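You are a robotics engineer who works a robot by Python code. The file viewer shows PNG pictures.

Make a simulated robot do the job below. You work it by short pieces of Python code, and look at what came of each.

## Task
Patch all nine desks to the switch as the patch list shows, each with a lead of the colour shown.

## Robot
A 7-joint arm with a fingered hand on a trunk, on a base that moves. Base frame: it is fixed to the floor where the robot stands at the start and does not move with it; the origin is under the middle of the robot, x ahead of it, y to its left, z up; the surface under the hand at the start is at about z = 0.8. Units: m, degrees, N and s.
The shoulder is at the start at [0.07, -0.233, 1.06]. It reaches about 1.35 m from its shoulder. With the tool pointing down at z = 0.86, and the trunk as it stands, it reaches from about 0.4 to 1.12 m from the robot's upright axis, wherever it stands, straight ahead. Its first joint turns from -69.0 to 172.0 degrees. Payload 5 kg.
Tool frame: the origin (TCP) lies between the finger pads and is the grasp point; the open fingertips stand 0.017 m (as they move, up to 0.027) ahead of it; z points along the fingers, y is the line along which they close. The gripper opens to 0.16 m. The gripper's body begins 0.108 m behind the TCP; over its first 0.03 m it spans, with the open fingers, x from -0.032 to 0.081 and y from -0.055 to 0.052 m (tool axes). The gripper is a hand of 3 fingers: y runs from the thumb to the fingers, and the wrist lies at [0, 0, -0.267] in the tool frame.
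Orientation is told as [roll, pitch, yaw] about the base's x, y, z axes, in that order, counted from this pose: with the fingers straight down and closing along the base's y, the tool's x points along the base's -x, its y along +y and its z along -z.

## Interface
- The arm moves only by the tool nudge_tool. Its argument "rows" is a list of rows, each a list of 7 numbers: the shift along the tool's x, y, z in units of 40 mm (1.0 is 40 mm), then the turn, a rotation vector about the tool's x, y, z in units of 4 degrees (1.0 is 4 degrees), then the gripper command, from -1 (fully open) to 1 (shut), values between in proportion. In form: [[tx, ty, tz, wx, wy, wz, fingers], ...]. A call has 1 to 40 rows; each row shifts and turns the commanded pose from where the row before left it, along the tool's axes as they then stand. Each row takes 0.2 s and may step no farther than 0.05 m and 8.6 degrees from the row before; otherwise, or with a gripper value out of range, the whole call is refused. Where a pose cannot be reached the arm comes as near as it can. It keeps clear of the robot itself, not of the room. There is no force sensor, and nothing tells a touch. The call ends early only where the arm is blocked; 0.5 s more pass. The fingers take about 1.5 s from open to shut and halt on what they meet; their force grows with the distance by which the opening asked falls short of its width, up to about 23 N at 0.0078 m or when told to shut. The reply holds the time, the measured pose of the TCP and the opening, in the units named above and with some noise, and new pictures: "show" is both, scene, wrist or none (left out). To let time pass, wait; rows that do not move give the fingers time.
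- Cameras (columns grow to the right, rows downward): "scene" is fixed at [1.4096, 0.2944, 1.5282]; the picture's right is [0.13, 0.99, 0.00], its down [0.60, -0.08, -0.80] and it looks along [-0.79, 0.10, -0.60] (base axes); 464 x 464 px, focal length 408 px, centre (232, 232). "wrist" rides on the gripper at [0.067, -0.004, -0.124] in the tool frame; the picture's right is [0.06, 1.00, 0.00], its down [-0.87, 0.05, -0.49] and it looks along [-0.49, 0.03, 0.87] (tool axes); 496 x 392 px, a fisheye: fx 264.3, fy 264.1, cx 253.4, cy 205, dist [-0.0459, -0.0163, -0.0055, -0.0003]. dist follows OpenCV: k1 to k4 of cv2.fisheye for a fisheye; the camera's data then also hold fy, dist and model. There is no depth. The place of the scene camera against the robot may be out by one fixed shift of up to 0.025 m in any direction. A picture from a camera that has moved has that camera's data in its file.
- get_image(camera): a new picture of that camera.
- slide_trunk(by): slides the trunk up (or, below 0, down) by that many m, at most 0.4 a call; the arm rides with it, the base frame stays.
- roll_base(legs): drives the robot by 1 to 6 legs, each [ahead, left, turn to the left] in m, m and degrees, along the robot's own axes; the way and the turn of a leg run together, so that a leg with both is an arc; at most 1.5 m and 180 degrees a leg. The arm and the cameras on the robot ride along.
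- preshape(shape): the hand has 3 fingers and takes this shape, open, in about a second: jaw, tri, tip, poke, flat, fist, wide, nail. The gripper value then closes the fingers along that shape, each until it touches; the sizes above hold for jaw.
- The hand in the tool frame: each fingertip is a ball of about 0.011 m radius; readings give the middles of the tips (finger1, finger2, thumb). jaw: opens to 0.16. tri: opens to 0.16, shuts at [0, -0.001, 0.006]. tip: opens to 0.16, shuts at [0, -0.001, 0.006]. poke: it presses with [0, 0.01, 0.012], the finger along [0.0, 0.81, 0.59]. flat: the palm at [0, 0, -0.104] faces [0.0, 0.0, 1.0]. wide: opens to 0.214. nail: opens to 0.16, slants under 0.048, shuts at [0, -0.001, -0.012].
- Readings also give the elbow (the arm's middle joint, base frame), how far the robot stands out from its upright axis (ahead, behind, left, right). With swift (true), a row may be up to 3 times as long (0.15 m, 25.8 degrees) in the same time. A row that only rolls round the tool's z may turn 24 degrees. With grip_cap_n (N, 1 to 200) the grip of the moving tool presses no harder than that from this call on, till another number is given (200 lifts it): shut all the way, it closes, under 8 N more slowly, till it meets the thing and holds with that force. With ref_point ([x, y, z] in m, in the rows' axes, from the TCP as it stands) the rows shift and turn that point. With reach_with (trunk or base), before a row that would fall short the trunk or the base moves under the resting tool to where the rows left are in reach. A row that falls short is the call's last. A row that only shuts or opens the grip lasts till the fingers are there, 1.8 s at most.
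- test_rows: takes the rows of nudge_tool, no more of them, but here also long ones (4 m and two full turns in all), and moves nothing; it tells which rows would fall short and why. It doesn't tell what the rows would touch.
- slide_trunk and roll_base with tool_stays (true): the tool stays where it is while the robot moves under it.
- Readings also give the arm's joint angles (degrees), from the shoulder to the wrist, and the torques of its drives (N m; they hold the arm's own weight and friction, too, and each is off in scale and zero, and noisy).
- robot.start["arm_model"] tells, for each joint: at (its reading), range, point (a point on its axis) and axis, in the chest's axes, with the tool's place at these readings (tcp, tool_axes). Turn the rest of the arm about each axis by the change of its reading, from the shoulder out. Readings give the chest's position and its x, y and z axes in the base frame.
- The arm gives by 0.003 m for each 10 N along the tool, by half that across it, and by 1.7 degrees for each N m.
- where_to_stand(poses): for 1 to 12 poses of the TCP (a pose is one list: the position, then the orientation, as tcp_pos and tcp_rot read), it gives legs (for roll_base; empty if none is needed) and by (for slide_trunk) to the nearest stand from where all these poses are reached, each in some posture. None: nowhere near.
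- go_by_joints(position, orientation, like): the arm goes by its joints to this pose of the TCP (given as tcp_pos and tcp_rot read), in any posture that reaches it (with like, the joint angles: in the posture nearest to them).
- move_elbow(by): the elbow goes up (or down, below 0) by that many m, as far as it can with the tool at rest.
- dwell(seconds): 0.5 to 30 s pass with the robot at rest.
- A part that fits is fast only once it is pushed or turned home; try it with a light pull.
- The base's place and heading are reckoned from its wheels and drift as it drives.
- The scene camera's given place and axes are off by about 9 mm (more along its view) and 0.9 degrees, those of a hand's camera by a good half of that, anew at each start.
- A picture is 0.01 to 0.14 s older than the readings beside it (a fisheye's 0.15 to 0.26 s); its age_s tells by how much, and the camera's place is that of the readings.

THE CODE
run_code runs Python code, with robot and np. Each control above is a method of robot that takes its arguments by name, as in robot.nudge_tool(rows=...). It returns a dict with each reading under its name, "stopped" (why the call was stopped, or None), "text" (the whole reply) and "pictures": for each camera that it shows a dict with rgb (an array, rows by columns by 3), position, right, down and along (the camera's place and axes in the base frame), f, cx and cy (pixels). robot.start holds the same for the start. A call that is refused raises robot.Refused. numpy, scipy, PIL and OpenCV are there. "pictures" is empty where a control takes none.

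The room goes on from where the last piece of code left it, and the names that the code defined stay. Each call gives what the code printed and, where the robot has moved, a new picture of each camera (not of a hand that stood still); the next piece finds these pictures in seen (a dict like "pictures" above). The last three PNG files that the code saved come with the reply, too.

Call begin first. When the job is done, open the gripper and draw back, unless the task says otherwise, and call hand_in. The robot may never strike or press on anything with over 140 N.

Request:
begin()

```text
The code runs in /workdir/runs/start0.
time: 0.0
tcp_pos: [0.5031, 0.3004, 1.252]
tcp_rot: [-0.1, 0.0, -0.1]
finger_gap: 0.16
shape: jaw
fingertips: [[0.0154, 0.0904, 0.0071], [-0.0149, 0.0901, 0.0066], [0.0004, -0.0919, 0.0047]]
joint angles: [152.8, -9.0, -100.1, 79.1, -83.7, 64.6, 85.9]
joint torques: [29.02, 24.84, 6.96, -13.56, 0.14, 0.27, -0.13]
elbow: [0.3272, -0.111, 1.5465]
trunk travel left (down, up): [-0.45, 0.49]
robot x, y, heading: [0.0005, -0.0037, 0.0]
stands out: [0.557, 0.28, 0.404, 0.313]
chest position: [0.0039, 0.0009, 1.0603]
chest axes: [[1.0, 0.0, -0.003], [0.0, 1.0, 0.0003], [0.003, -0.0003, 1.0]]
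at 0 s; pictures: scene, wrist
```

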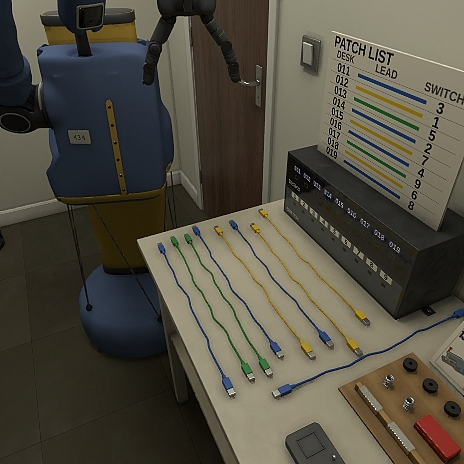

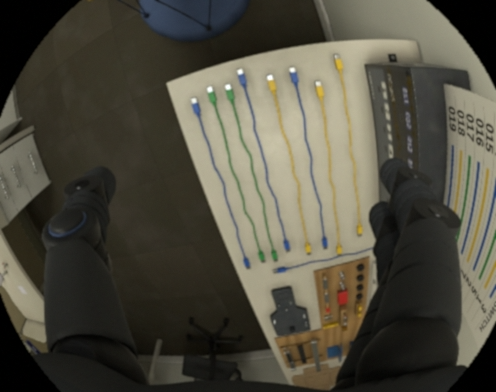

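```python
import cv2, json
from PIL import Image
print(robot.start.keys())
for k,v in robot.start.items():
    if k not in('pictures','text'): print(k,v)
for c,p in robot.start['pictures'].items():
    print(c,{k:(v if k!='rgb' else v.shape) for k,v in p.items()})
def save(img,name,s=2,box=None):
    im=Image.fromarray(np.asarray(img).astype(np.uint8))
    if box is not None: im=im.crop(box)
    im=im.resize((int(im.width*s),int(im.height*s)),Image.BICUBIC)
    im.save(name)
save(robot.start['pictures']['scene']['rgb'],'a.png',5,(270,20,464,330))
save(robot.start['pictures']['scene']['rgb'],'b.png',4,(130,190,464,464))
save(robot.start['pictures']['wrist']['rgb'],'c.png',3)
```

```text
dict_keys(['stopped', 'text', 'time', 'tcp_pos', 'tcp_rot', 'finger_gap', 'shape', 'fingertips', 'joint angles', 'joint torques', 'elbow', 'trunk travel left (down, up)', 'robot x, y, heading', 'stands out', 'chest position', 'chest axes', 'pictures', 'arm_model'])
stopped None
time 0.0
tcp_pos [0.5031, 0.3004, 1.252]
tcp_rot [-0.1, 0.0, -0.1]
finger_gap 0.16
shape jaw
fingertips [[0.0154, 0.0904, 0.0071], [-0.0149, 0.0901, 0.0066], [0.0004, -0.0919, 0.0047]]
joint angles [152.8, -9.0, -100.1, 79.1, -83.7, 64.6, 85.9]
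joint torques [29.02, 24.84, 6.96, -13.56, 0.14, 0.27, -0.13]
elbow [0.3272, -0.111, 1.5465]
trunk travel left (down, up) [-0.45, 0.49]
robot x, y, heading [0.0005, -0.0037, 0.0]
stands out [0.557, 0.28, 0.404, 0.313]
chest position [0.0039, 0.0009, 1.0603]
chest axes [[1.0, 0.0, -0.003], [0.0, 1.0, 0.0003], [0.003, -0.0003, 1.0]]
arm_model {'at': [152.84, -9.0, -100.13, 79.06, -83.68, 64.57, 85.88], 'range': [[-66.0, 170.0], [-23.0, 147.0], [-147.0, 147.0], [2.0, 144.0], [-84.0, 84.0], [-115.0, 115.0], [-172.0, 172.0]], 'point': [[0.0668, -0.145, 0.0008], [0.0668, -0.2329, 0.0008], [0.1423, -0.2065, 0.1491], [0.3218, -0.1082, 0.4869], [0.41, 0.3081, 0.5013], [0.4951, 0.3021, 0.4613], [0.4953, 0.3021, 0.4063]], 'axis': [[0.0, -1.0, 0.0003], [0.8911, -0.0001, -0.4538], [0.4482, 0.1567, 0.8801], [-0.8897, 0.1738, 0.4222], [0.4236, -0.0306, 0.9053], [0.0713, 0.9975, 0.0003], [0.0052, 0.0, -1.0]], 'slides': [False, False, False, False, False, False, False], 'tcp': [0.4965, 0.3021, 0.1946], 'tool_axes': [[-1.0, -0.0005, -0.0052], [-0.0005, 1.0, 0.0], [0.0052, 0.0, -1.0]]}
scene {'position': array([1.4096, 0.2944, 1.5282]), 'right': array([0.1268, 0.9919, 0.    ]), 'down': array([ 0.596 , -0.0762, -0.7993]), 'along': array([-0.7929,  0.1014, -0.6009]), 'f': 408.3, 'cx': 232.0, 'cy': 232.0, 'age_s': 0.022, 'rgb': (464, 464, 3)}
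wrist {'position': array([0.4381, 0.2968, 1.3751]), 'right': array([-0.0629,  0.998 ,  0.0012]), 'down': array([0.8697, 0.0542, 0.4906]), 'along': array([ 0.4896,  0.0319, -0.8714]), 'f': 264.3, 'cx': 253.4, 'cy': 205.0, 'fy': 264.1, 'dist': array([-0.0459, -0.0163, -0.0055, -0.0003]), 'model': 'fisheye', 'age_s': 0.188, 'rgb': (392, 496, 3)}
at 0 s; pictures: a.png, b.png, c.png
```

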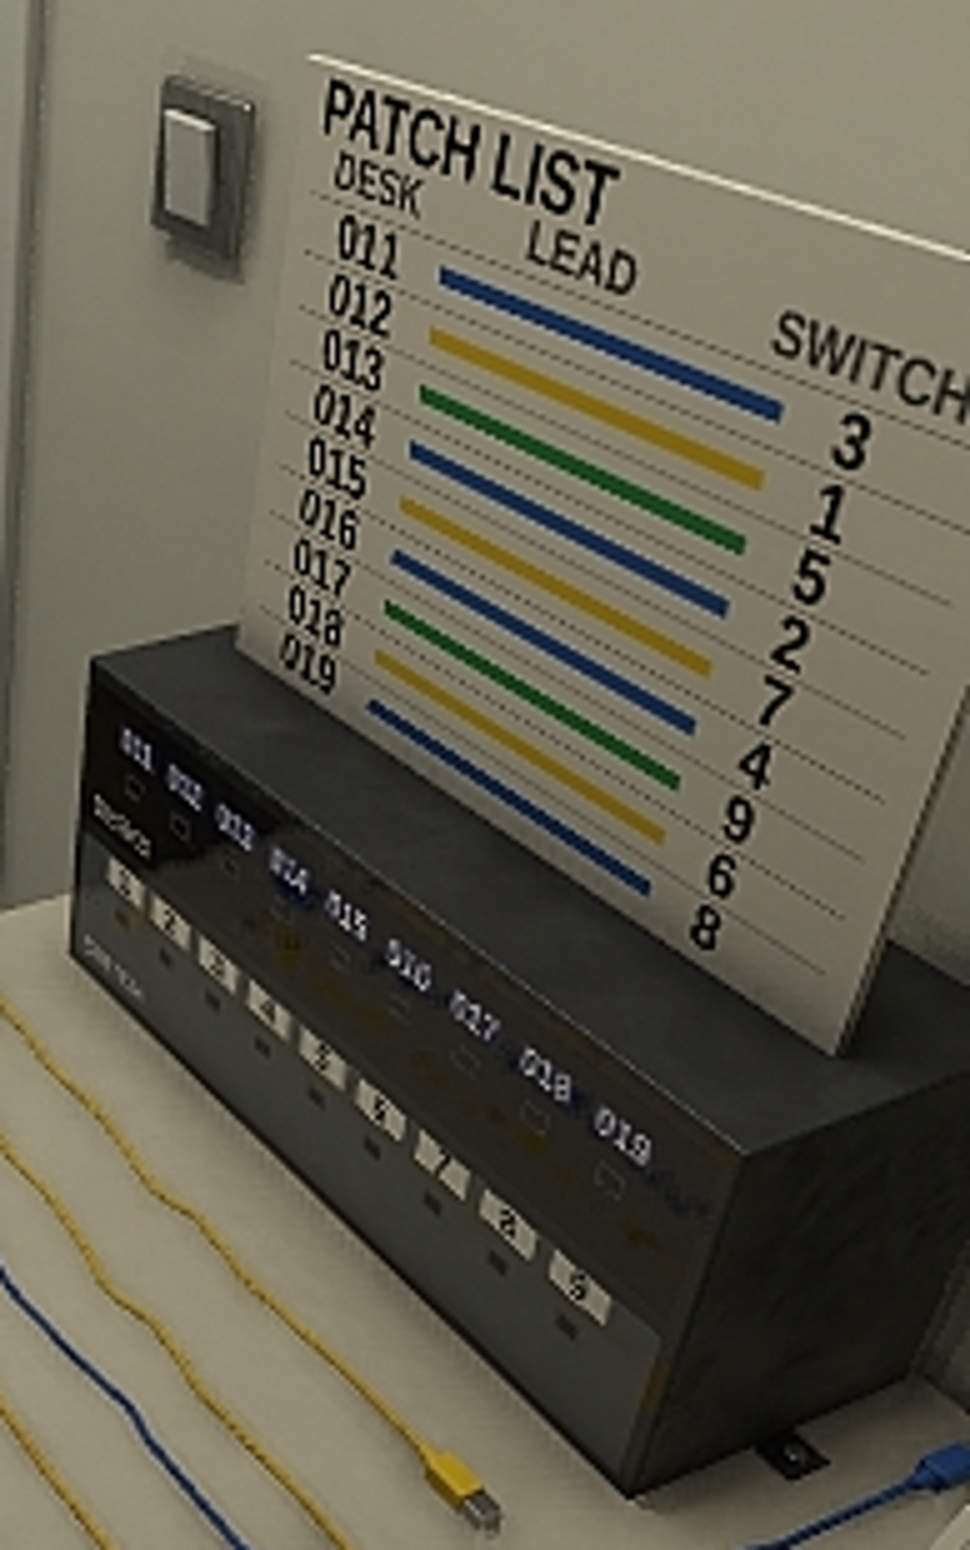

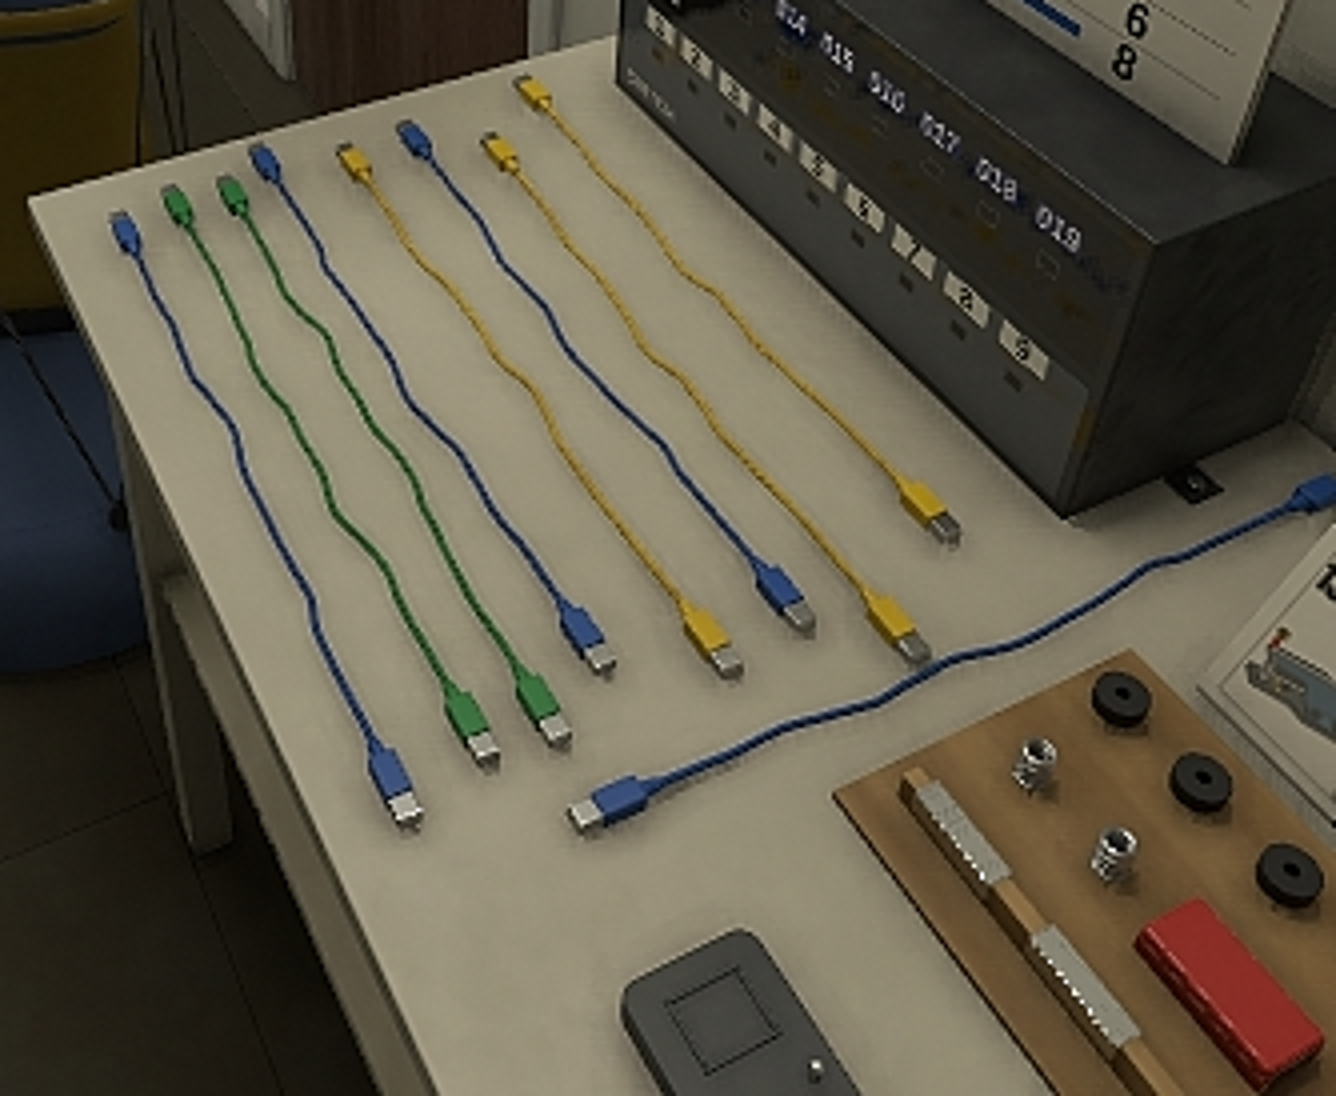

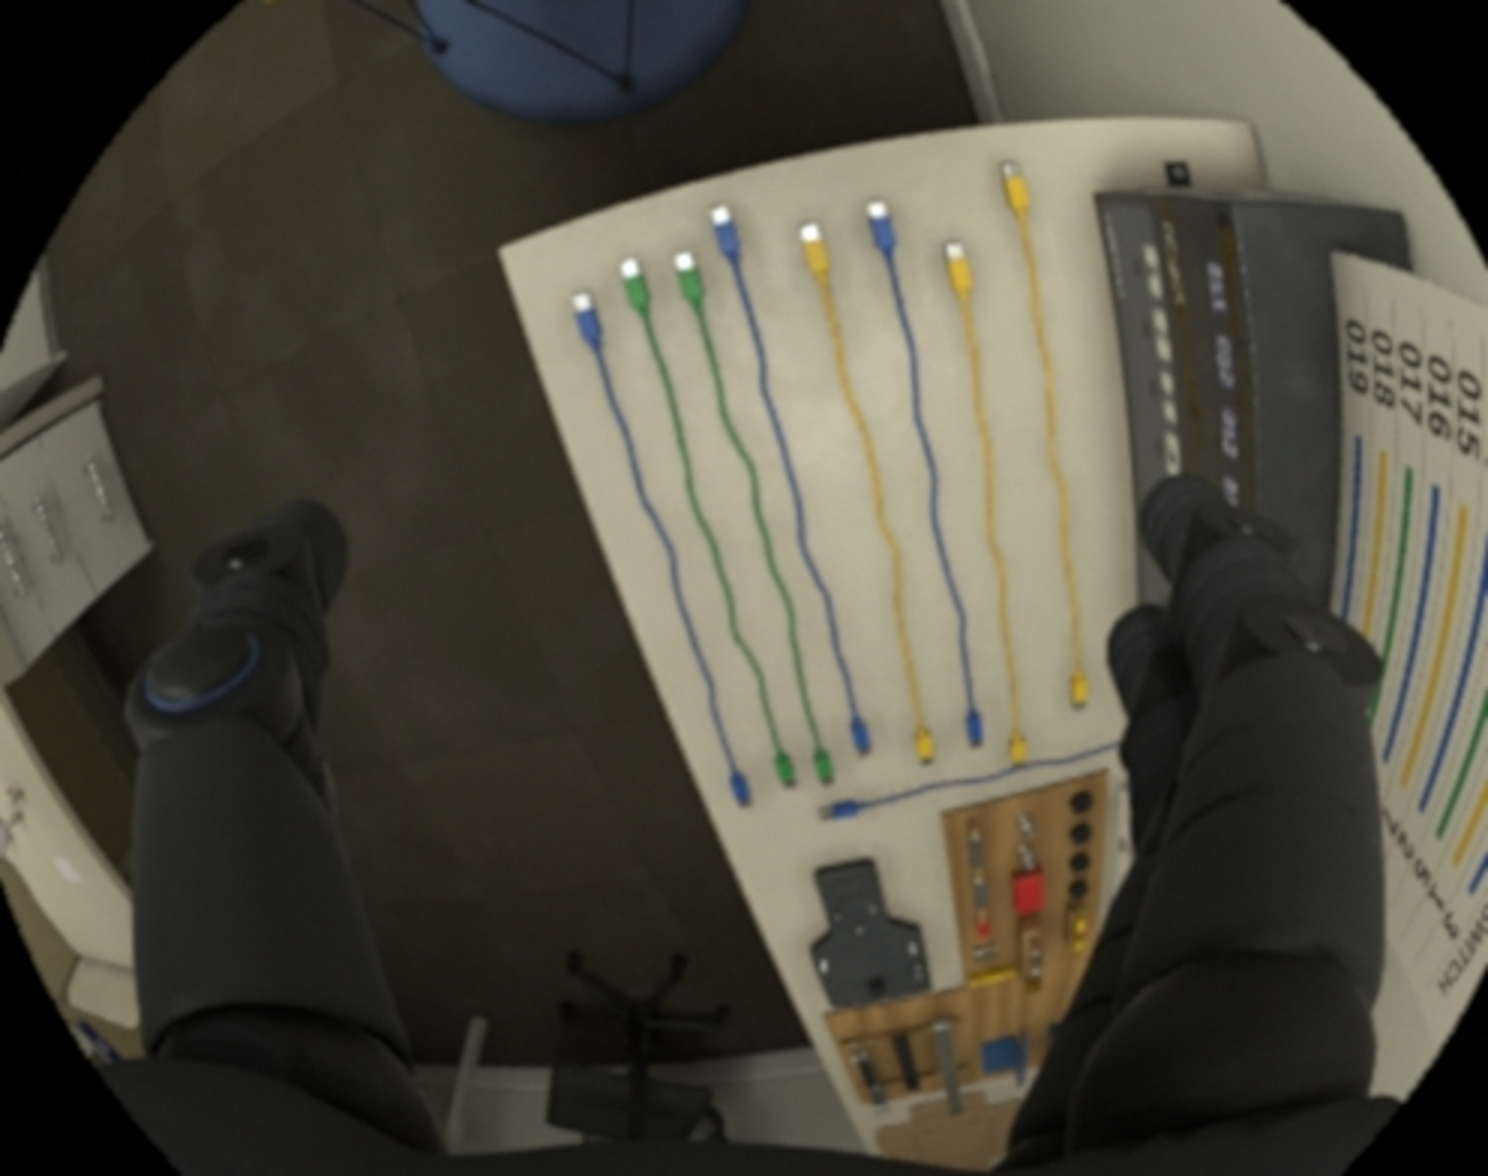

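```python
import time
from scipy.spatial.transform import Rotation as Rot
np.set_printoptions(precision=4,suppress=True,linewidth=150)
R0=np.diag([-1.,1,-1])
def rpy2R(r): return Rot.from_euler('xyz',r,degrees=True).as_matrix()@R0
def R2rpy(R): return Rot.from_matrix(R@R0.T).as_euler('xyz',degrees=True)
def camR(p): 
    M=np.array([p['right'],p['down'],p['along']],float).T
    u,s,vt=np.linalg.svd(M); return u@vt
def ray_c(p,uv):
    uv=np.atleast_2d(np.array(uv,float))
    x=(uv[:,0]-p['cx'])/p['f']; y=(uv[:,1]-p['cy'])/p.get('fy',p['f'])
    if p.get('model')=='fisheye':
        k=p['dist']; td=np.hypot(x,y); t=td.copy()
        for _ in range(12):
            t2=t*t
            t=t-(t*(1+k[0]*t2+k[1]*t2**2+k[2]*t2**3+k[3]*t2**4)-td)/(1+3*k[0]*t2+5*k[1]*t2**2+7*k[2]*t2**3+9*k[3]*t2**4)
        s=np.sin(t)/np.maximum(td,1e-9)
        d=np.stack([x*s,y*s,np.cos(t)],1)
    else:
        d=np.stack([x,y,np.ones_like(x)],1); d/=np.linalg.norm(d,axis=1,keepdims=True)
    return d
def ray(p,uv): return ray_c(p,uv)@camR(p).T
def proj_c(p,c):
    if p.get('model')=='fisheye':
        k=p['dist']; r=np.hypot(c[...,0],c[...,1]); t=np.arctan2(r,c[...,2]); t2=t*t
        td=t*(1+k[0]*t2+k[1]*t2**2+k[2]*t2**3+k[3]*t2**4); s=td/np.maximum(r,1e-12)
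        return np.stack([p['cx']+p['f']*c[...,0]*s,p['cy']+p['fy']*c[...,1]*s],-1)
    return np.stack([p['cx']+p['f']*c[...,0]/c[...,2],p['cy']+p['f']*c[...,1]/c[...,2]],-1)
def proj(p,X): return proj_c(p,(np.array(X,float)-p['position'])@camR(p))
def onz(p,uv,z):
    d=ray(p,uv); t=(z-p['position'][2])/d[:,2]; return p['position']+d*t[:,None]
def tri(obs):
    A=np.zeros((3,3));b=np.zeros(3)
    for p,uv in obs:
        d=ray(p,uv)[0]; M=np.eye(3)-np.outer(d,d); A+=M; b+=M@p['position']
    X=np.linalg.solve(A,b); return X,[np.round(proj(p,X)-uv,1) for p,uv in obs]
S0=robot.start['pictures']['scene'];W0=robot.start['pictures']['wrist']
sb=lambda x,y:(130+x/4,190+y/4); wc=lambda x,y:(x/3,y/3); sa=lambda x,y:(270+x/5,20+y/5)
for n,a,b in [('corner',sb(30,200),wc(500,248)),('L1a',sb(127,235),wc(588,328)),('L1b',sb(391,773),wc(739,785)),('L8a',sb(535,95),wc(1016,193)),('L8b',sb(922,503),wc(1079,688)),('L9a',sb(622,797),wc(845,810)),('boxfl',sa(72,955),wc(1097,195)),('boxtl',sa(92,660),wc(1232,205)),('011',sa(138,750),wc(1215,288))]:
    print(n,*tri([(S0,a),(W0,b)]))
print(onz(S0,[sa(635,1497),sa(72,955),sa(910,1378),sb(440,1096),sb(1320,492)],0.8))
```

```text
corner [0.4642 0.1286 0.8149] [array([-5.5, -1.2]), array([7. , 0.1])]
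L1a [0.5248 0.1977 0.8227] [array([-5.9, -0.7]), array([7.5, 0.3])]
L1b [0.9475 0.3271 0.8053] [array([-9.1,  1. ]), array([6.2, 0.6])]
L8a [0.3976 0.5004 0.815 ] [array([-7. ,  2.3]), array([10. ,  1.9])]
L8b [0.8237 0.6451 0.8064] [array([-8.9,  4.2]), array([7.1, 2.1])]
L9a [0.9775 0.435  0.8061] [array([-9.8,  2.3]), array([6.4, 1.1])]
boxfl [0.3832 0.5694 0.8071] [array([-6.7,  3. ]), array([9.5, 2.1])]
boxtl [0.3821 0.5682 1.0039] [array([-6.6,  4.4]), array([11.9,  3.3])]
011 [0.434  0.5833 0.9732] [array([-7.1,  4.5]), array([11.6,  3.2])]
[[0.8304 0.7528 0.8   ]
 [0.3594 0.597  0.8   ]
 [0.7754 0.9208 0.8   ]
 [1.0978 0.3479 0.8   ]
 [0.8306 0.9082 0.8   ]]
at 0 s; pictures: none, as the robot has not moved
```

```python
r=robot.get_image(camera='wrist'); print(r.keys()); print(r['text'])
for i in range(4):
    r=robot.get_image(camera='wrist'); p=r['pictures']['wrist']; print(p['position'],p['along'],r.get('time'))
for i in range(4):
    r=robot.dwell(seconds=0.5); print(r['tcp_pos'],r['tcp_rot'],r['joint angles'],r['joint torques'])
ims=[];sc=[]
for sh in ['tip','tri','nail']:
    r=robot.preshape(shape=sh); print(sh,r['fingertips'],r['finger_gap'])
    for g in (0.5,0.8,1):
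        r=robot.nudge_tool(rows=[[0,0,0,0,0,0,g]],show='both'); print(g,r['fingertips'],r['finger_gap'])
        if g==0.8:
            ims.append(r['pictures']['wrist']['rgb']); sc.append(r['pictures']['scene']['rgb'][:130,130:280])
save(np.hstack(ims),'a.png',1.3); save(np.hstack(sc),'b.png',4)
```

```text
dict_keys(['stopped', 'text', 'taken', 'pictures'])
taken
[0.4381 0.2968 1.3751] [ 0.4896  0.0319 -0.8714] None
[0.4381 0.2968 1.3751] [ 0.4896  0.0319 -0.8714] None
[0.4381 0.2968 1.3751] [ 0.4896  0.0319 -0.8714] None
[0.4381 0.2968 1.3751] [ 0.4896  0.0319 -0.8714] None
[0.5035, 0.3001, 1.2521] [0.0, 0.1, -0.1] [152.8, -9.0, -100.2, 79.0, -83.7, 64.6, 85.8] [28.64, 24.08, 6.76, -13.32, 0.14, 0.3, -0.07]
[0.5034, 0.3002, 1.2521] [-0.1, 0.1, -0.1] [152.8, -9.0, -100.2, 79.0, -83.7, 64.6, 85.8] [28.93, 24.38, 6.89, -13.58, 0.18, 0.34, -0.08]
[0.5034, 0.3002, 1.2521] [-0.1, 0.1, -0.1] [152.8, -9.0, -100.2, 79.0, -83.7, 64.6, 85.8] [29.1, 24.34, 6.79, -13.24, 0.15, 0.32, -0.06]
[0.5034, 0.3002, 1.2521] [-0.1, 0.1, -0.1] [152.8, -9.0, -100.2, 79.0, -83.7, 64.6, 85.8] [28.76, 24.65, 6.8, -14.17, 0.16, 0.24, -0.12]
tip [[0.0154, 0.0904, 0.0071], [-0.0149, 0.0901, 0.0066], [0.0004, -0.0919, 0.0047]] 0.16
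0.5 [[0.0152, 0.0304, 0.0055], [-0.0151, 0.03, 0.0052], [-0.0003, -0.0323, 0.0054]] 0.041
0.8 [[0.0141, 0.0141, 0.0051], [-0.0158, 0.0162, 0.005], [0.0002, -0.0144, 0.0019]] 0.016
1 [[0.015, 0.0059, 0.0058], [-0.0149, 0.0062, 0.005], [0.0003, -0.0045, 0.0037]] 0.0
tri [[0.0149, 0.0878, 0.0075], [-0.0151, 0.0879, 0.0079], [0.0003, -0.0857, 0.0077]] 0.1601
0.5 [[0.0146, 0.0299, 0.0063], [-0.0152, 0.0305, 0.0057], [0.0008, -0.0331, 0.0046]] 0.0416
0.8 [[0.0146, 0.0184, 0.0057], [-0.0149, 0.0178, 0.0059], [-0.0002, -0.0193, 0.0046]] 0.015
1 [[0.0153, 0.0063, 0.0053], [-0.0148, 0.0066, 0.0045], [-0.0002, -0.0053, 0.0031]] 0.0
nail [[0.0148, 0.0885, 0.0067], [-0.0148, 0.0876, 0.0071], [-0.0002, -0.087, 0.0072]] 0.1603
0.5 [[0.0149, 0.0312, -0.0118], [-0.0152, 0.0305, -0.0119], [0.0002, -0.0325, -0.012]] 0.0401
0.8 [[0.0153, 0.0176, -0.012], [-0.0149, 0.0182, -0.0115], [-0.0005, -0.0195, -0.0141]] 0.0157
1 [[0.0155, 0.0044, -0.0128], [-0.0145, 0.0043, -0.0129], [-0.0007, -0.0069, -0.0151]] 0.0
at 23 s; pictures: scene, wrist, a.png, b.png
```

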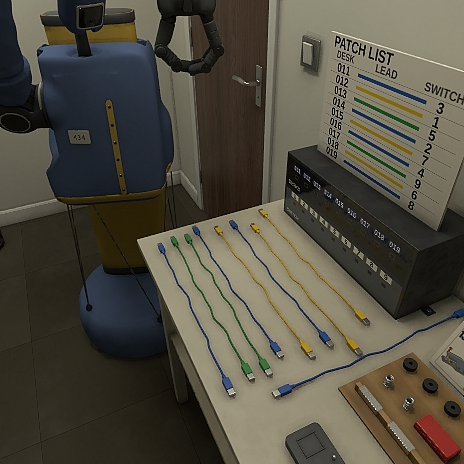

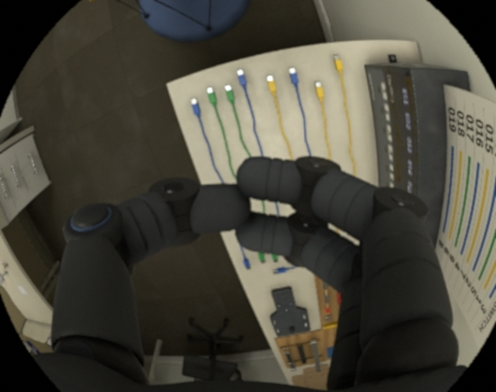

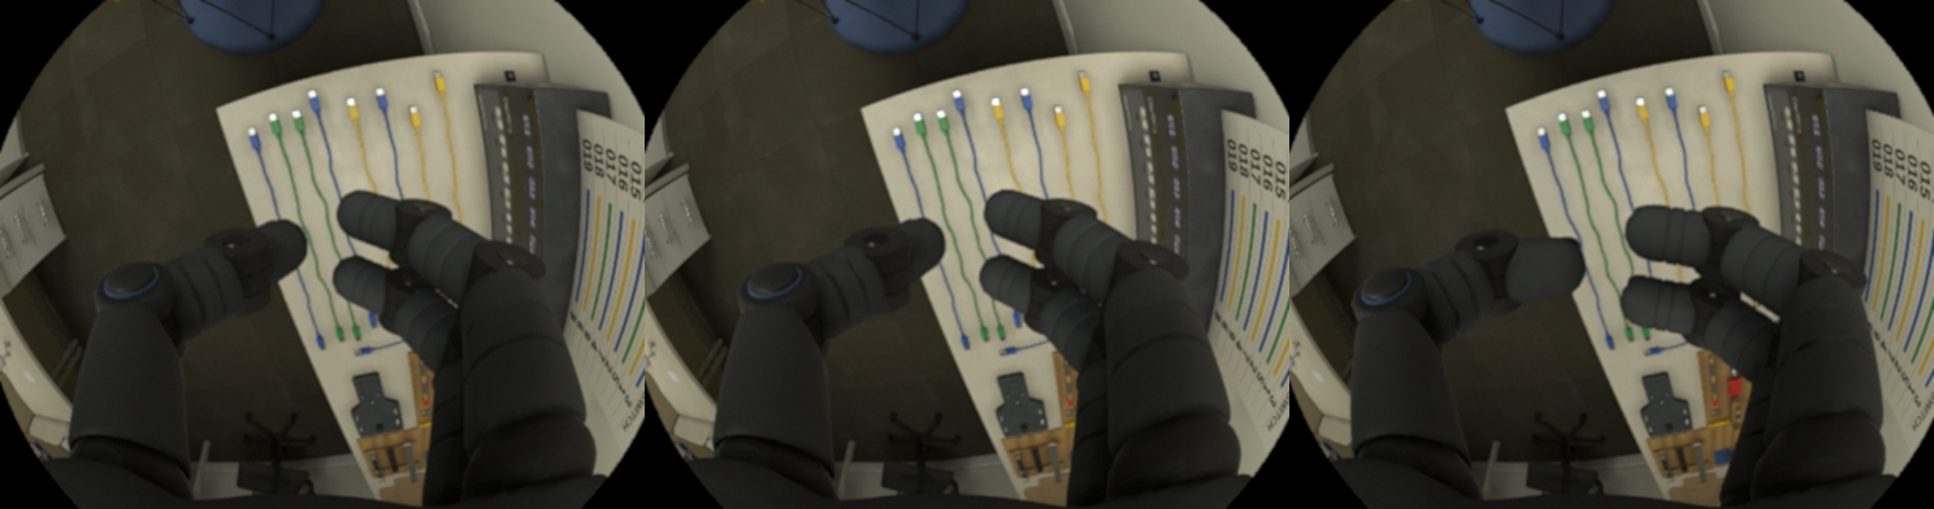

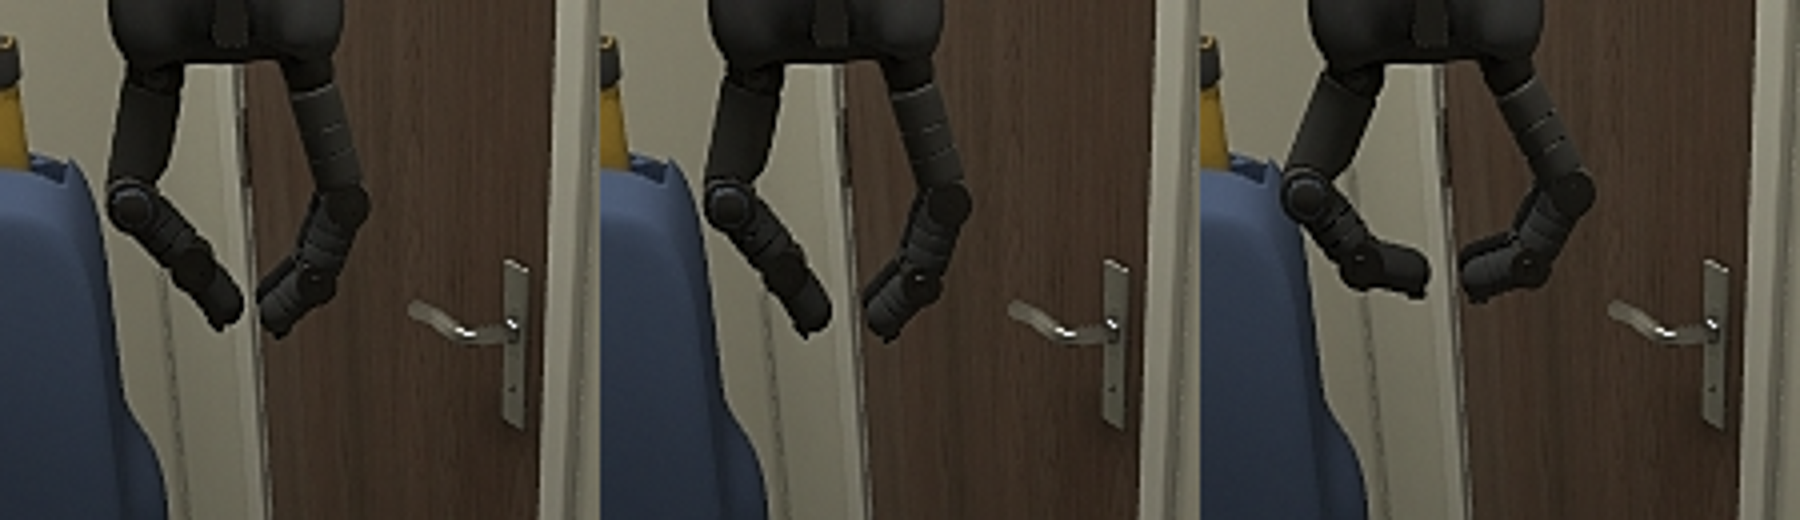

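```python
AM=robot.start['arm_model']
JAT=np.array(AM['at']);JR=np.array(AM['range']);JP=np.array(AM['point']);JA=np.array(AM['axis']);JA/=np.linalg.norm(JA,axis=1,keepdims=True)
def rv(v): return Rot.from_rotvec(v).as_matrix()
def fk(q,chest=None,full=False):
    if chest is None: chest=np.array(ST['r']['chest position'])
    R=np.array(ST['r']['chest axes']).T; t=np.array(chest,float); pts=[];axs=[]
    for i in range(7):
        pts.append(R@JP[i]+t);axs.append(R@JA[i])
        Ri=rv(JA[i]*np.radians(q[i]-JAT[i])); t=t+R@(JP[i]-Ri@JP[i]); R=R@Ri
    p=R@np.array(AM['tcp'])+t; Rt=R@np.array(AM['tool_axes']).T
    return (p,Rt,np.array(pts),np.array(axs)) if full else (p,Rt)
ST={'r':robot.start,'g':1.0}
def upd(r):
    ST['r']=r; ST['p']=np.array(r['tcp_pos']); ST['R']=rpy2R(r['tcp_rot']); 
    if r['stopped']: print('STOPPED',r['stopped'])
    return r
def st():
    r=ST['r']; print('t',r['time'],'pos',r['tcp_pos'],'rot',r['tcp_rot'],'gap',r['finger_gap'],'q',r['joint angles'],'elb',r['elbow'])
ims=[];sc=[]
r=robot.nudge_tool(rows=[[0,0,0,0,0,0,0]])
r=robot.preshape(shape='jaw')
for g in (0.5,0.8,1):
    r=upd(robot.nudge_tool(rows=[[0,0,0,0,0,0,g]],show='both')); print(g,r['fingertips'],r['finger_gap'])
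    ims.append(r['pictures']['wrist']['rgb']); sc.append(r['pictures']['scene']['rgb'][:130,130:280])
save(np.hstack(ims),'a.png',1.3); save(np.hstack(sc),'b.png',4)
print(r['text']); print(fk(r['joint angles']))
```

```text
0.5 [[0.0151, 0.03, 0.0052], [-0.0154, 0.0293, 0.0063], [0.0001, -0.0318, 0.0045]] 0.0398
0.8 [[0.0146, 0.0183, 0.0055], [-0.0156, 0.0177, 0.0058], [-0.0007, -0.0189, 0.0055]] 0.015
1 [[0.0154, 0.0058, 0.0054], [-0.0148, 0.0057, 0.0058], [0.0001, -0.0067, 0.0032]] 0.0
time: 32.2
tcp_pos: [0.5022, 0.3023, 1.2506]
tcp_rot: [-0.1, 0.1, -0.1]
finger_gap: 0.0
shape: jaw
fingertips: [[0.0154, 0.0058, 0.0054], [-0.0148, 0.0057, 0.0058], [0.0001, -0.0067, 0.0032]]
joint angles: [152.8, -8.9, -100.0, 79.2, -83.7, 64.6, 86.0]
joint torques: [29.05, 24.64, 6.98, -13.42, 0.14, 0.35, -0.14]
elbow: [0.3247, -0.1074, 1.5494]
joints allow a turn about the tool's z of: [80.0, -300.0]
trunk travel left (down, up): [-0.45, 0.49]
robot x, y, heading: [0.0005, -0.0037, 0.0]
stands out: [0.556, 0.28, 0.363, 0.312]
chest position: [0.0039, 0.0009, 1.0603]
chest axes: [[1.0, 0.0, -0.003], [0.0, 1.0, 0.0003], [0.003, -0.0003, 1.0]]
(array([0.4999, 0.3024, 1.2535]), array([[-1.    , -0.0003,  0.0002],
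       [-0.0003,  1.    ,  0.0006],
       [-0.0002,  0.0006, -1.    ]]))
at 32 s; pictures: scene, wrist, a.png, b.png
```

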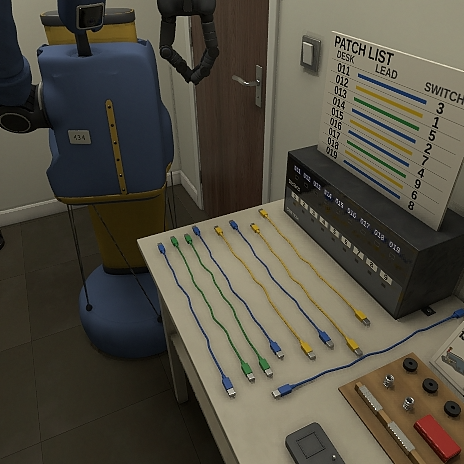

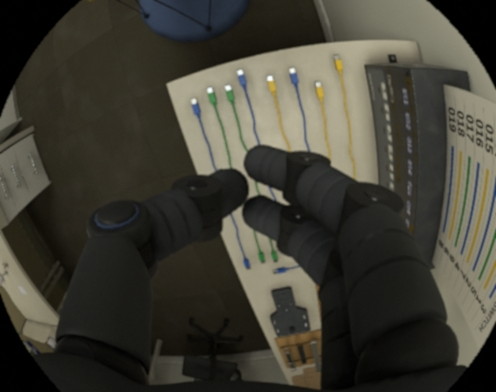

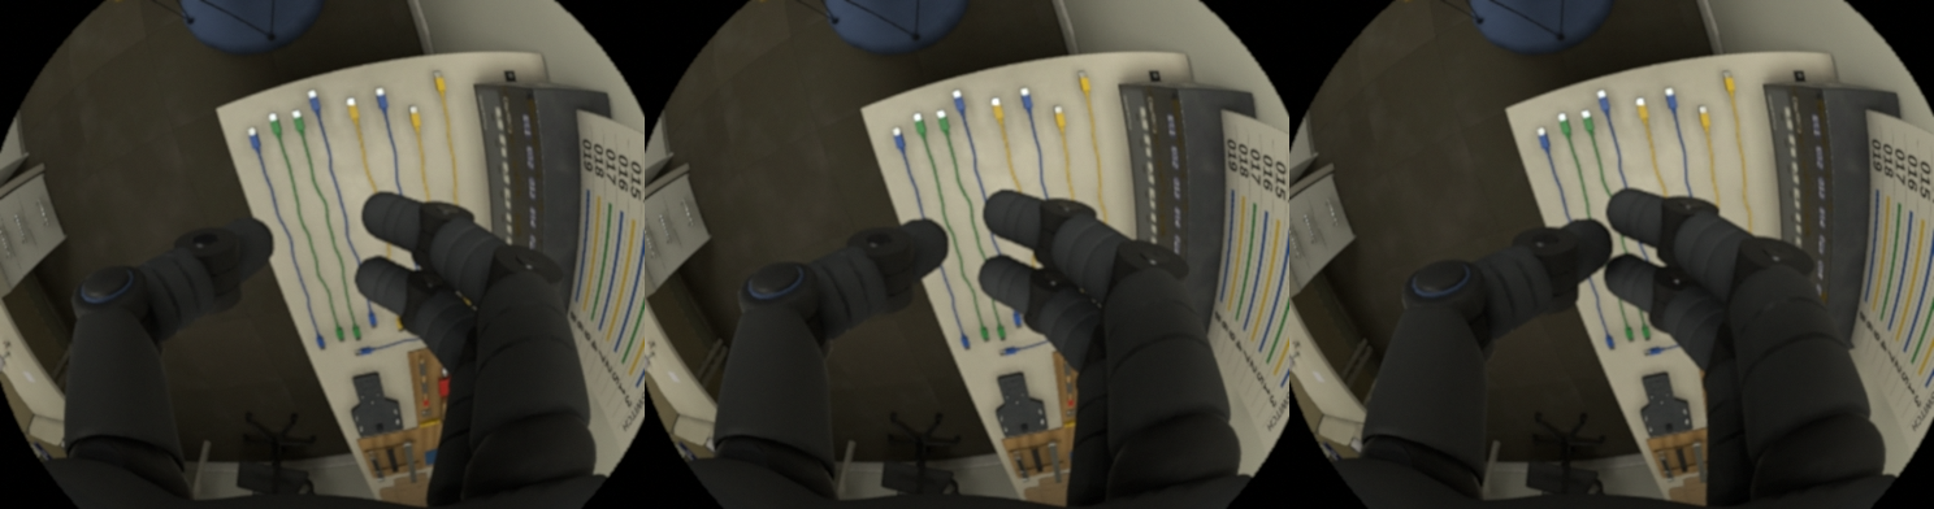

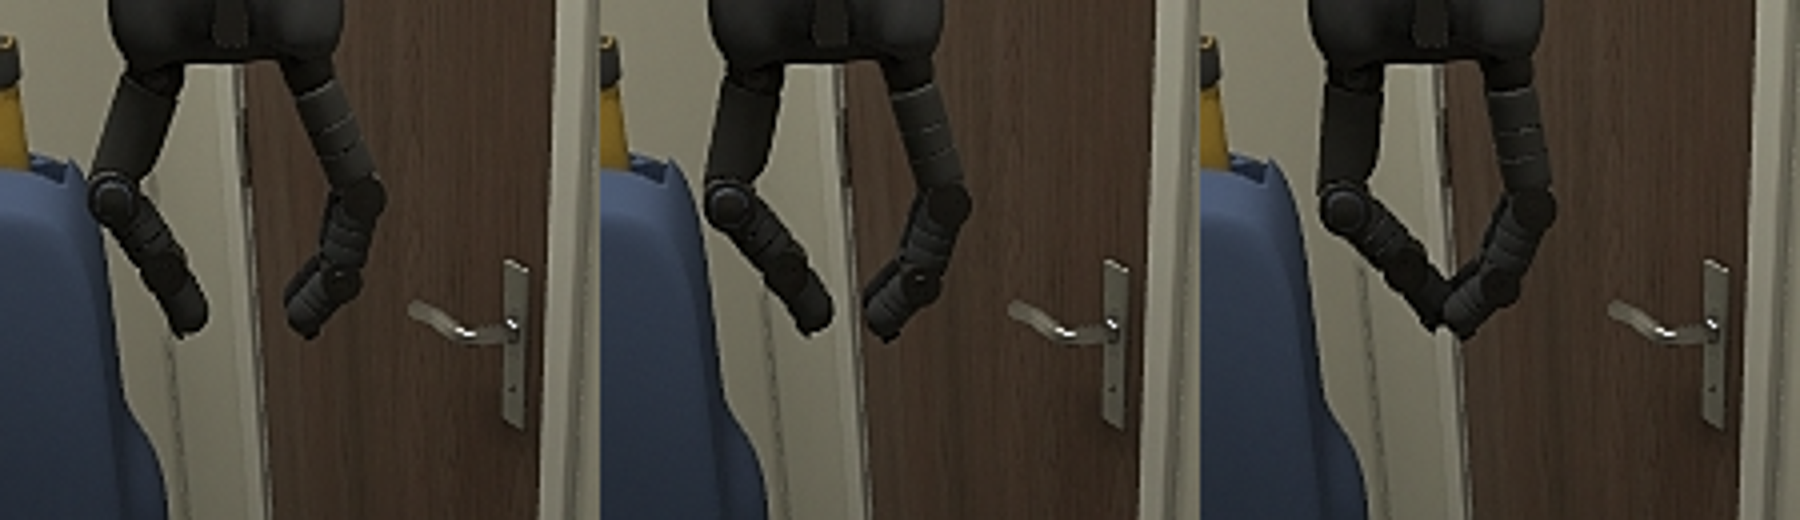

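```python
def mkrows(p0,R0_,p1,R1,g,step=0.03,astep=6.,nmin=1):
    dp=np.array(p1)-p0; w=Rot.from_matrix(R0_.T@R1).as_rotvec()
    n=int(max(nmin,np.ceil(np.linalg.norm(dp)/step),np.ceil(np.degrees(np.linalg.norm(w))/astep)))
    rows=[];R=R0_.copy()
    for i in range(n):
        rows.append(list(R.T@dp/n/0.04)+list(np.degrees(w)/n/4)+[g]); R=R@rv(w/n)
    return [[float(x) for x in r] for r in rows]
def goto(p=None,R=None,g=None,step=0.03,astep=6.,**kw):
    if g is None: g=ST['g']
    ST['g']=g
    if p is None: p=ST['p']
    if R is None: R=ST['R']
    p=np.array(p,float); R=np.array(R,float)
    if R.shape==(3,): R=rpy2R(R)
    rows=mkrows(ST['p'],ST['R'],p,R,g,step,astep)
    while rows:
        r=upd(robot.nudge_tool(rows=rows[:40],**kw)); rows=rows[40:]
        if r['stopped']: break
    ST['tp']=p;ST['tR']=R
    e=ST['p']-p; a=np.degrees(Rot.from_matrix(ST['R']@R.T).as_rotvec())
    if np.linalg.norm(e)>0.004 or np.linalg.norm(a)>1.5: print('off by',e*1000,a)
    return r
VIEWS=[]
def snap(cam='wrist',n=4,keep=True):
    ps=[robot.get_image(camera=cam)['pictures'][cam] for _ in range(n)]
    p=dict(ps[-1]); p['rgb']=np.mean([q['rgb'].astype(np.float32) for q in ps],0)
    p['tp']=ST['p'].copy(); p['tR']=ST['R'].copy(); p['q']=ST['r']['joint angles']; p['tips']=np.array(ST['r']['fingertips'])
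    if keep: VIEWS.append(p); p['id']=len(VIEWS)-1
    return p
goto(g=0.0); v=snap(); 
goto([0.52,0.32,1.05],[0,0,0]); st(); v=snap()
goto([0.50,0.33,0.90],[0,0,17]); st(); v=snap(); save(v['rgb'],'a.png',3)
```

```text
t 35.8 pos [0.5196, 0.3198, 1.0494] rot [-0.1, 0.1, -0.1] gap 0.08 q [140.7, -8.1, -101.3, 95.4, -63.3, 47.7, 110.1] elb [0.423, -0.1171, 1.4847]
off by [ 2.7 -1.   4.6] [ 0.3085 -0.3238  0.1007]
t 37.6 pos [0.5027, 0.329, 0.9046] rot [0.2, -0.4, 17.1] gap 0.08 q [133.1, -11.6, -105.2, 102.6, -55.5, 35.1, 102.4] elb [0.4746, -0.0845, 1.4238]
at 38 s; pictures: scene, wrist, a.png
```

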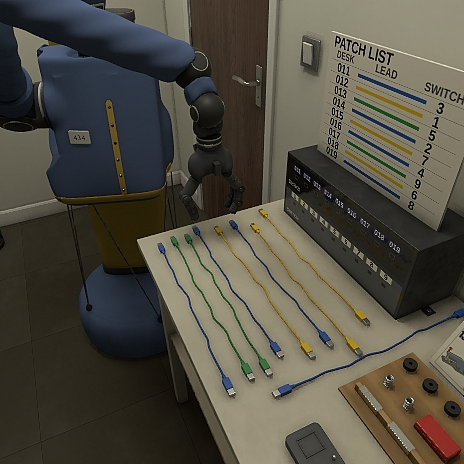

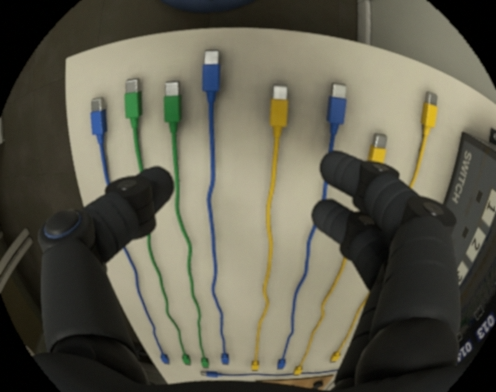

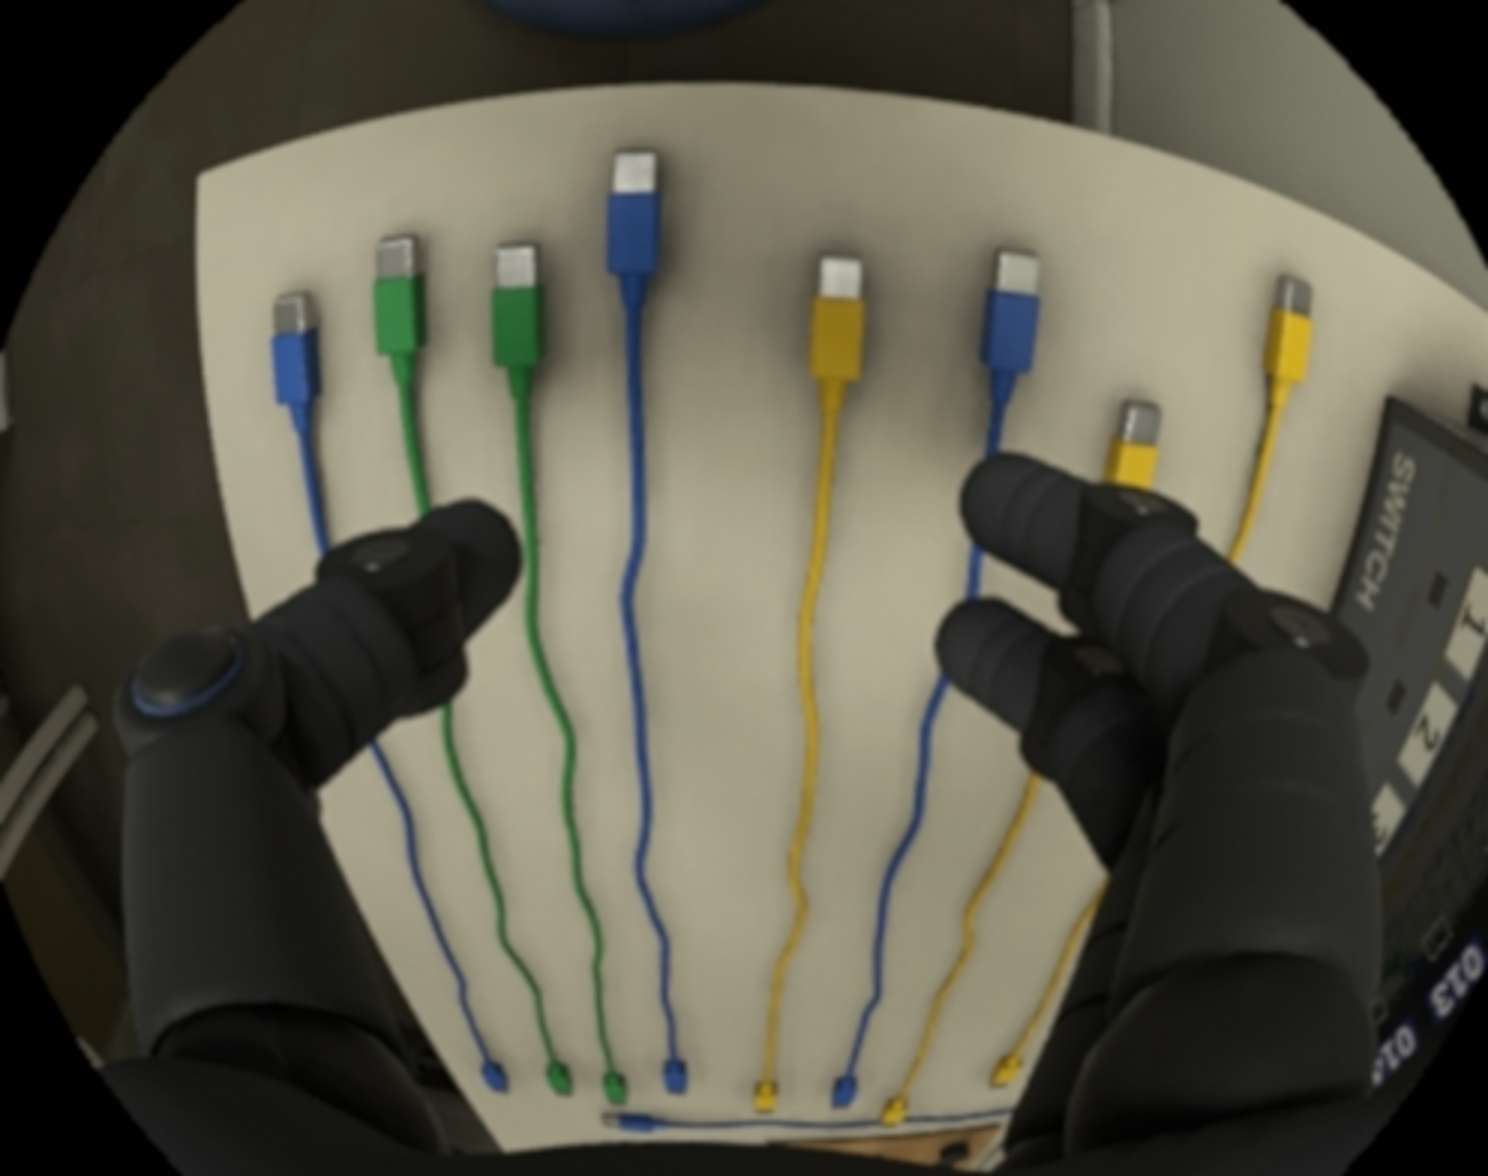

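```python
upd(robot.dwell(seconds=1)); st()
for i in range(3):
    upd(robot.nudge_tool(rows=[[0,0,0,0,0,0,0]])); st()
for i in range(3):
    upd(robot.nudge_tool(rows=[[0,0,0.025,0,0,0,0]])); st()
for i in range(3):
    upd(robot.nudge_tool(rows=[[0,0.025,0,0,0,0,0]])); st()
for i in range(3):
    upd(robot.nudge_tool(rows=[[0,-0.0125,0,0,0,0,0]])); st()
```

```text
t 38.6 pos [0.503, 0.3289, 0.9041] rot [0.1, -0.3, 17.2] gap 0.08 q [133.1, -11.6, -105.2, 102.6, -55.5, 35.1, 102.4] elb [0.4746, -0.0845, 1.4238]
t 38.9 pos [0.503, 0.329, 0.9041] rot [0.1, -0.3, 17.2] gap 0.08 q [133.1, -11.6, -105.2, 102.6, -55.5, 35.1, 102.4] elb [0.4746, -0.0845, 1.4238]
t 39.2 pos [0.503, 0.3289, 0.9041] rot [0.1, -0.3, 17.2] gap 0.08 q [133.1, -11.6, -105.2, 102.6, -55.5, 35.1, 102.4] elb [0.4746, -0.0845, 1.4238]
t 39.5 pos [0.503, 0.3289, 0.9041] rot [0.1, -0.3, 17.2] gap 0.08 q [133.1, -11.6, -105.2, 102.6, -55.5, 35.1, 102.4] elb [0.4746, -0.0845, 1.4238]
t 40.0 pos [0.5027, 0.3303, 0.9022] rot [0.1, -0.3, 17.2] gap 0.08 q [133.0, -11.6, -105.2, 102.7, -55.5, 35.0, 102.5] elb [0.4732, -0.085, 1.4225]
t 40.4 pos [0.502, 0.3307, 0.9019] rot [0.1, -0.3, 17.2] gap 0.08 q [133.0, -11.7, -105.2, 102.7, -55.5, 34.9, 102.5] elb [0.4728, -0.0845, 1.4212]
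t 41.2 pos [0.5027, 0.3308, 0.8992] rot [0.1, -0.3, 17.2] gap 0.08 q [132.8, -11.6, -105.3, 102.7, -55.5, 34.8, 102.5] elb [0.4752, -0.0824, 1.4211]
t 41.5 pos [0.5027, 0.3309, 0.8993] rot [0.1, -0.3, 17.2] gap 0.08 q [132.8, -11.7, -105.3, 102.7, -55.5, 34.8, 102.5] elb [0.4752, -0.0824, 1.4211]
t 41.9 pos [0.5016, 0.3315, 0.8985] rot [0.1, -0.3, 17.2] gap 0.08 q [132.8, -11.8, -105.2, 102.7, -55.5, 34.7, 102.6] elb [0.4768, -0.0848, 1.4179]
t 42.3 pos [0.5012, 0.3327, 0.8975] rot [0.1, -0.3, 17.2] gap 0.08 q [132.8, -11.9, -105.2, 102.6, -55.5, 34.7, 102.6] elb [0.4768, -0.0811, 1.4202]
t 43.3 pos [0.5006, 0.3322, 0.898] rot [0.1, -0.3, 17.1] gap 0.08 q [132.7, -11.8, -105.2, 102.7, -55.5, 34.6, 102.7] elb [0.4772, -0.0826, 1.4196]
t 43.6 pos [0.5006, 0.3322, 0.898] rot [0.2, -0.3, 17.2] gap 0.08 q [132.7, -11.8, -105.2, 102.7, -55.5, 34.6, 102.7] elb [0.4772, -0.0826, 1.4196]
t 44.0 pos [0.5018, 0.3321, 0.8983] rot [0.2, -0.3, 17.2] gap 0.08 q [132.7, -11.8, -105.2, 102.6, -55.5, 34.7, 102.5] elb [0.4768, -0.082, 1.4213]
at 44 s; pictures: scene, wrist
```

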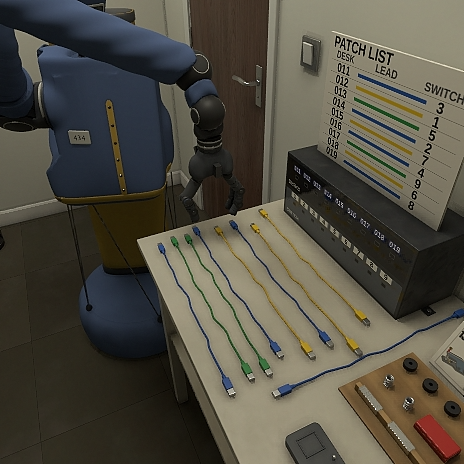

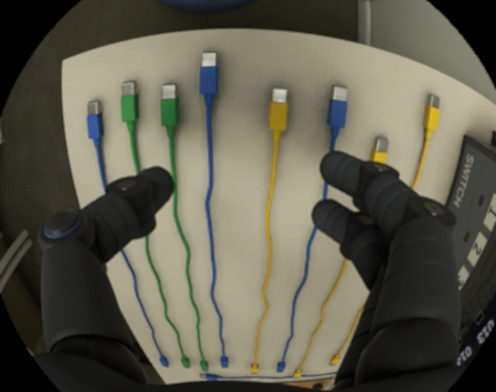

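```python
def test(p,R,g=0):
    R=np.array(R,float)
    if R.shape==(3,): R=rpy2R(R)
    r=robot.test_rows(rows=mkrows(ST['p'],ST['R'],p,R,g,0.1,15)); print(r['text']); return r
goto([0.58,0.42,0.98],[0,0,17]); v=snap(); st()
test([0.655,0.52,0.94],[0,-45,107])
goto([0.64,0.47,0.98],[0,-20,107]); v=snap(); st()
goto([0.655,0.52,0.93],[0,-45,107]); v=snap(); st(); print(ST['r']['chest position']); save(v['rgb'],'a.png',3)
```

```text
t 46.4 pos [0.5792, 0.4179, 0.98] rot [0.0, 0.0, 17.2] gap 0.08 q [129.3, -19.4, -100.1, 76.8, -74.6, 41.0, 81.5] elb [0.4752, -0.0107, 1.3819]
every row is in reach
fingertips at the last pose, as now bent (base frame): [[0.61, 0.501, 0.925], [0.604, 0.521, 0.946], [0.705, 0.54, 0.936]]
t 50.0 pos [0.6435, 0.4714, 0.9793] rot [0.0, -19.7, 106.6] gap 0.08 q [129.6, -14.3, -111.3, 77.8, -38.9, 44.8, 6.8] elb [0.492, -0.0603, 1.3889]
t 51.5 pos [0.6527, 0.5198, 0.9332] rot [0.1, -45.1, 107.2] gap 0.08 q [112.7, -5.9, -105.8, 82.5, -24.1, 29.9, 5.8] elb [0.5839, -0.1398, 1.263]
[0.0045, -0.0005, 1.0588]
at 52 s; pictures: scene, wrist, a.png
```

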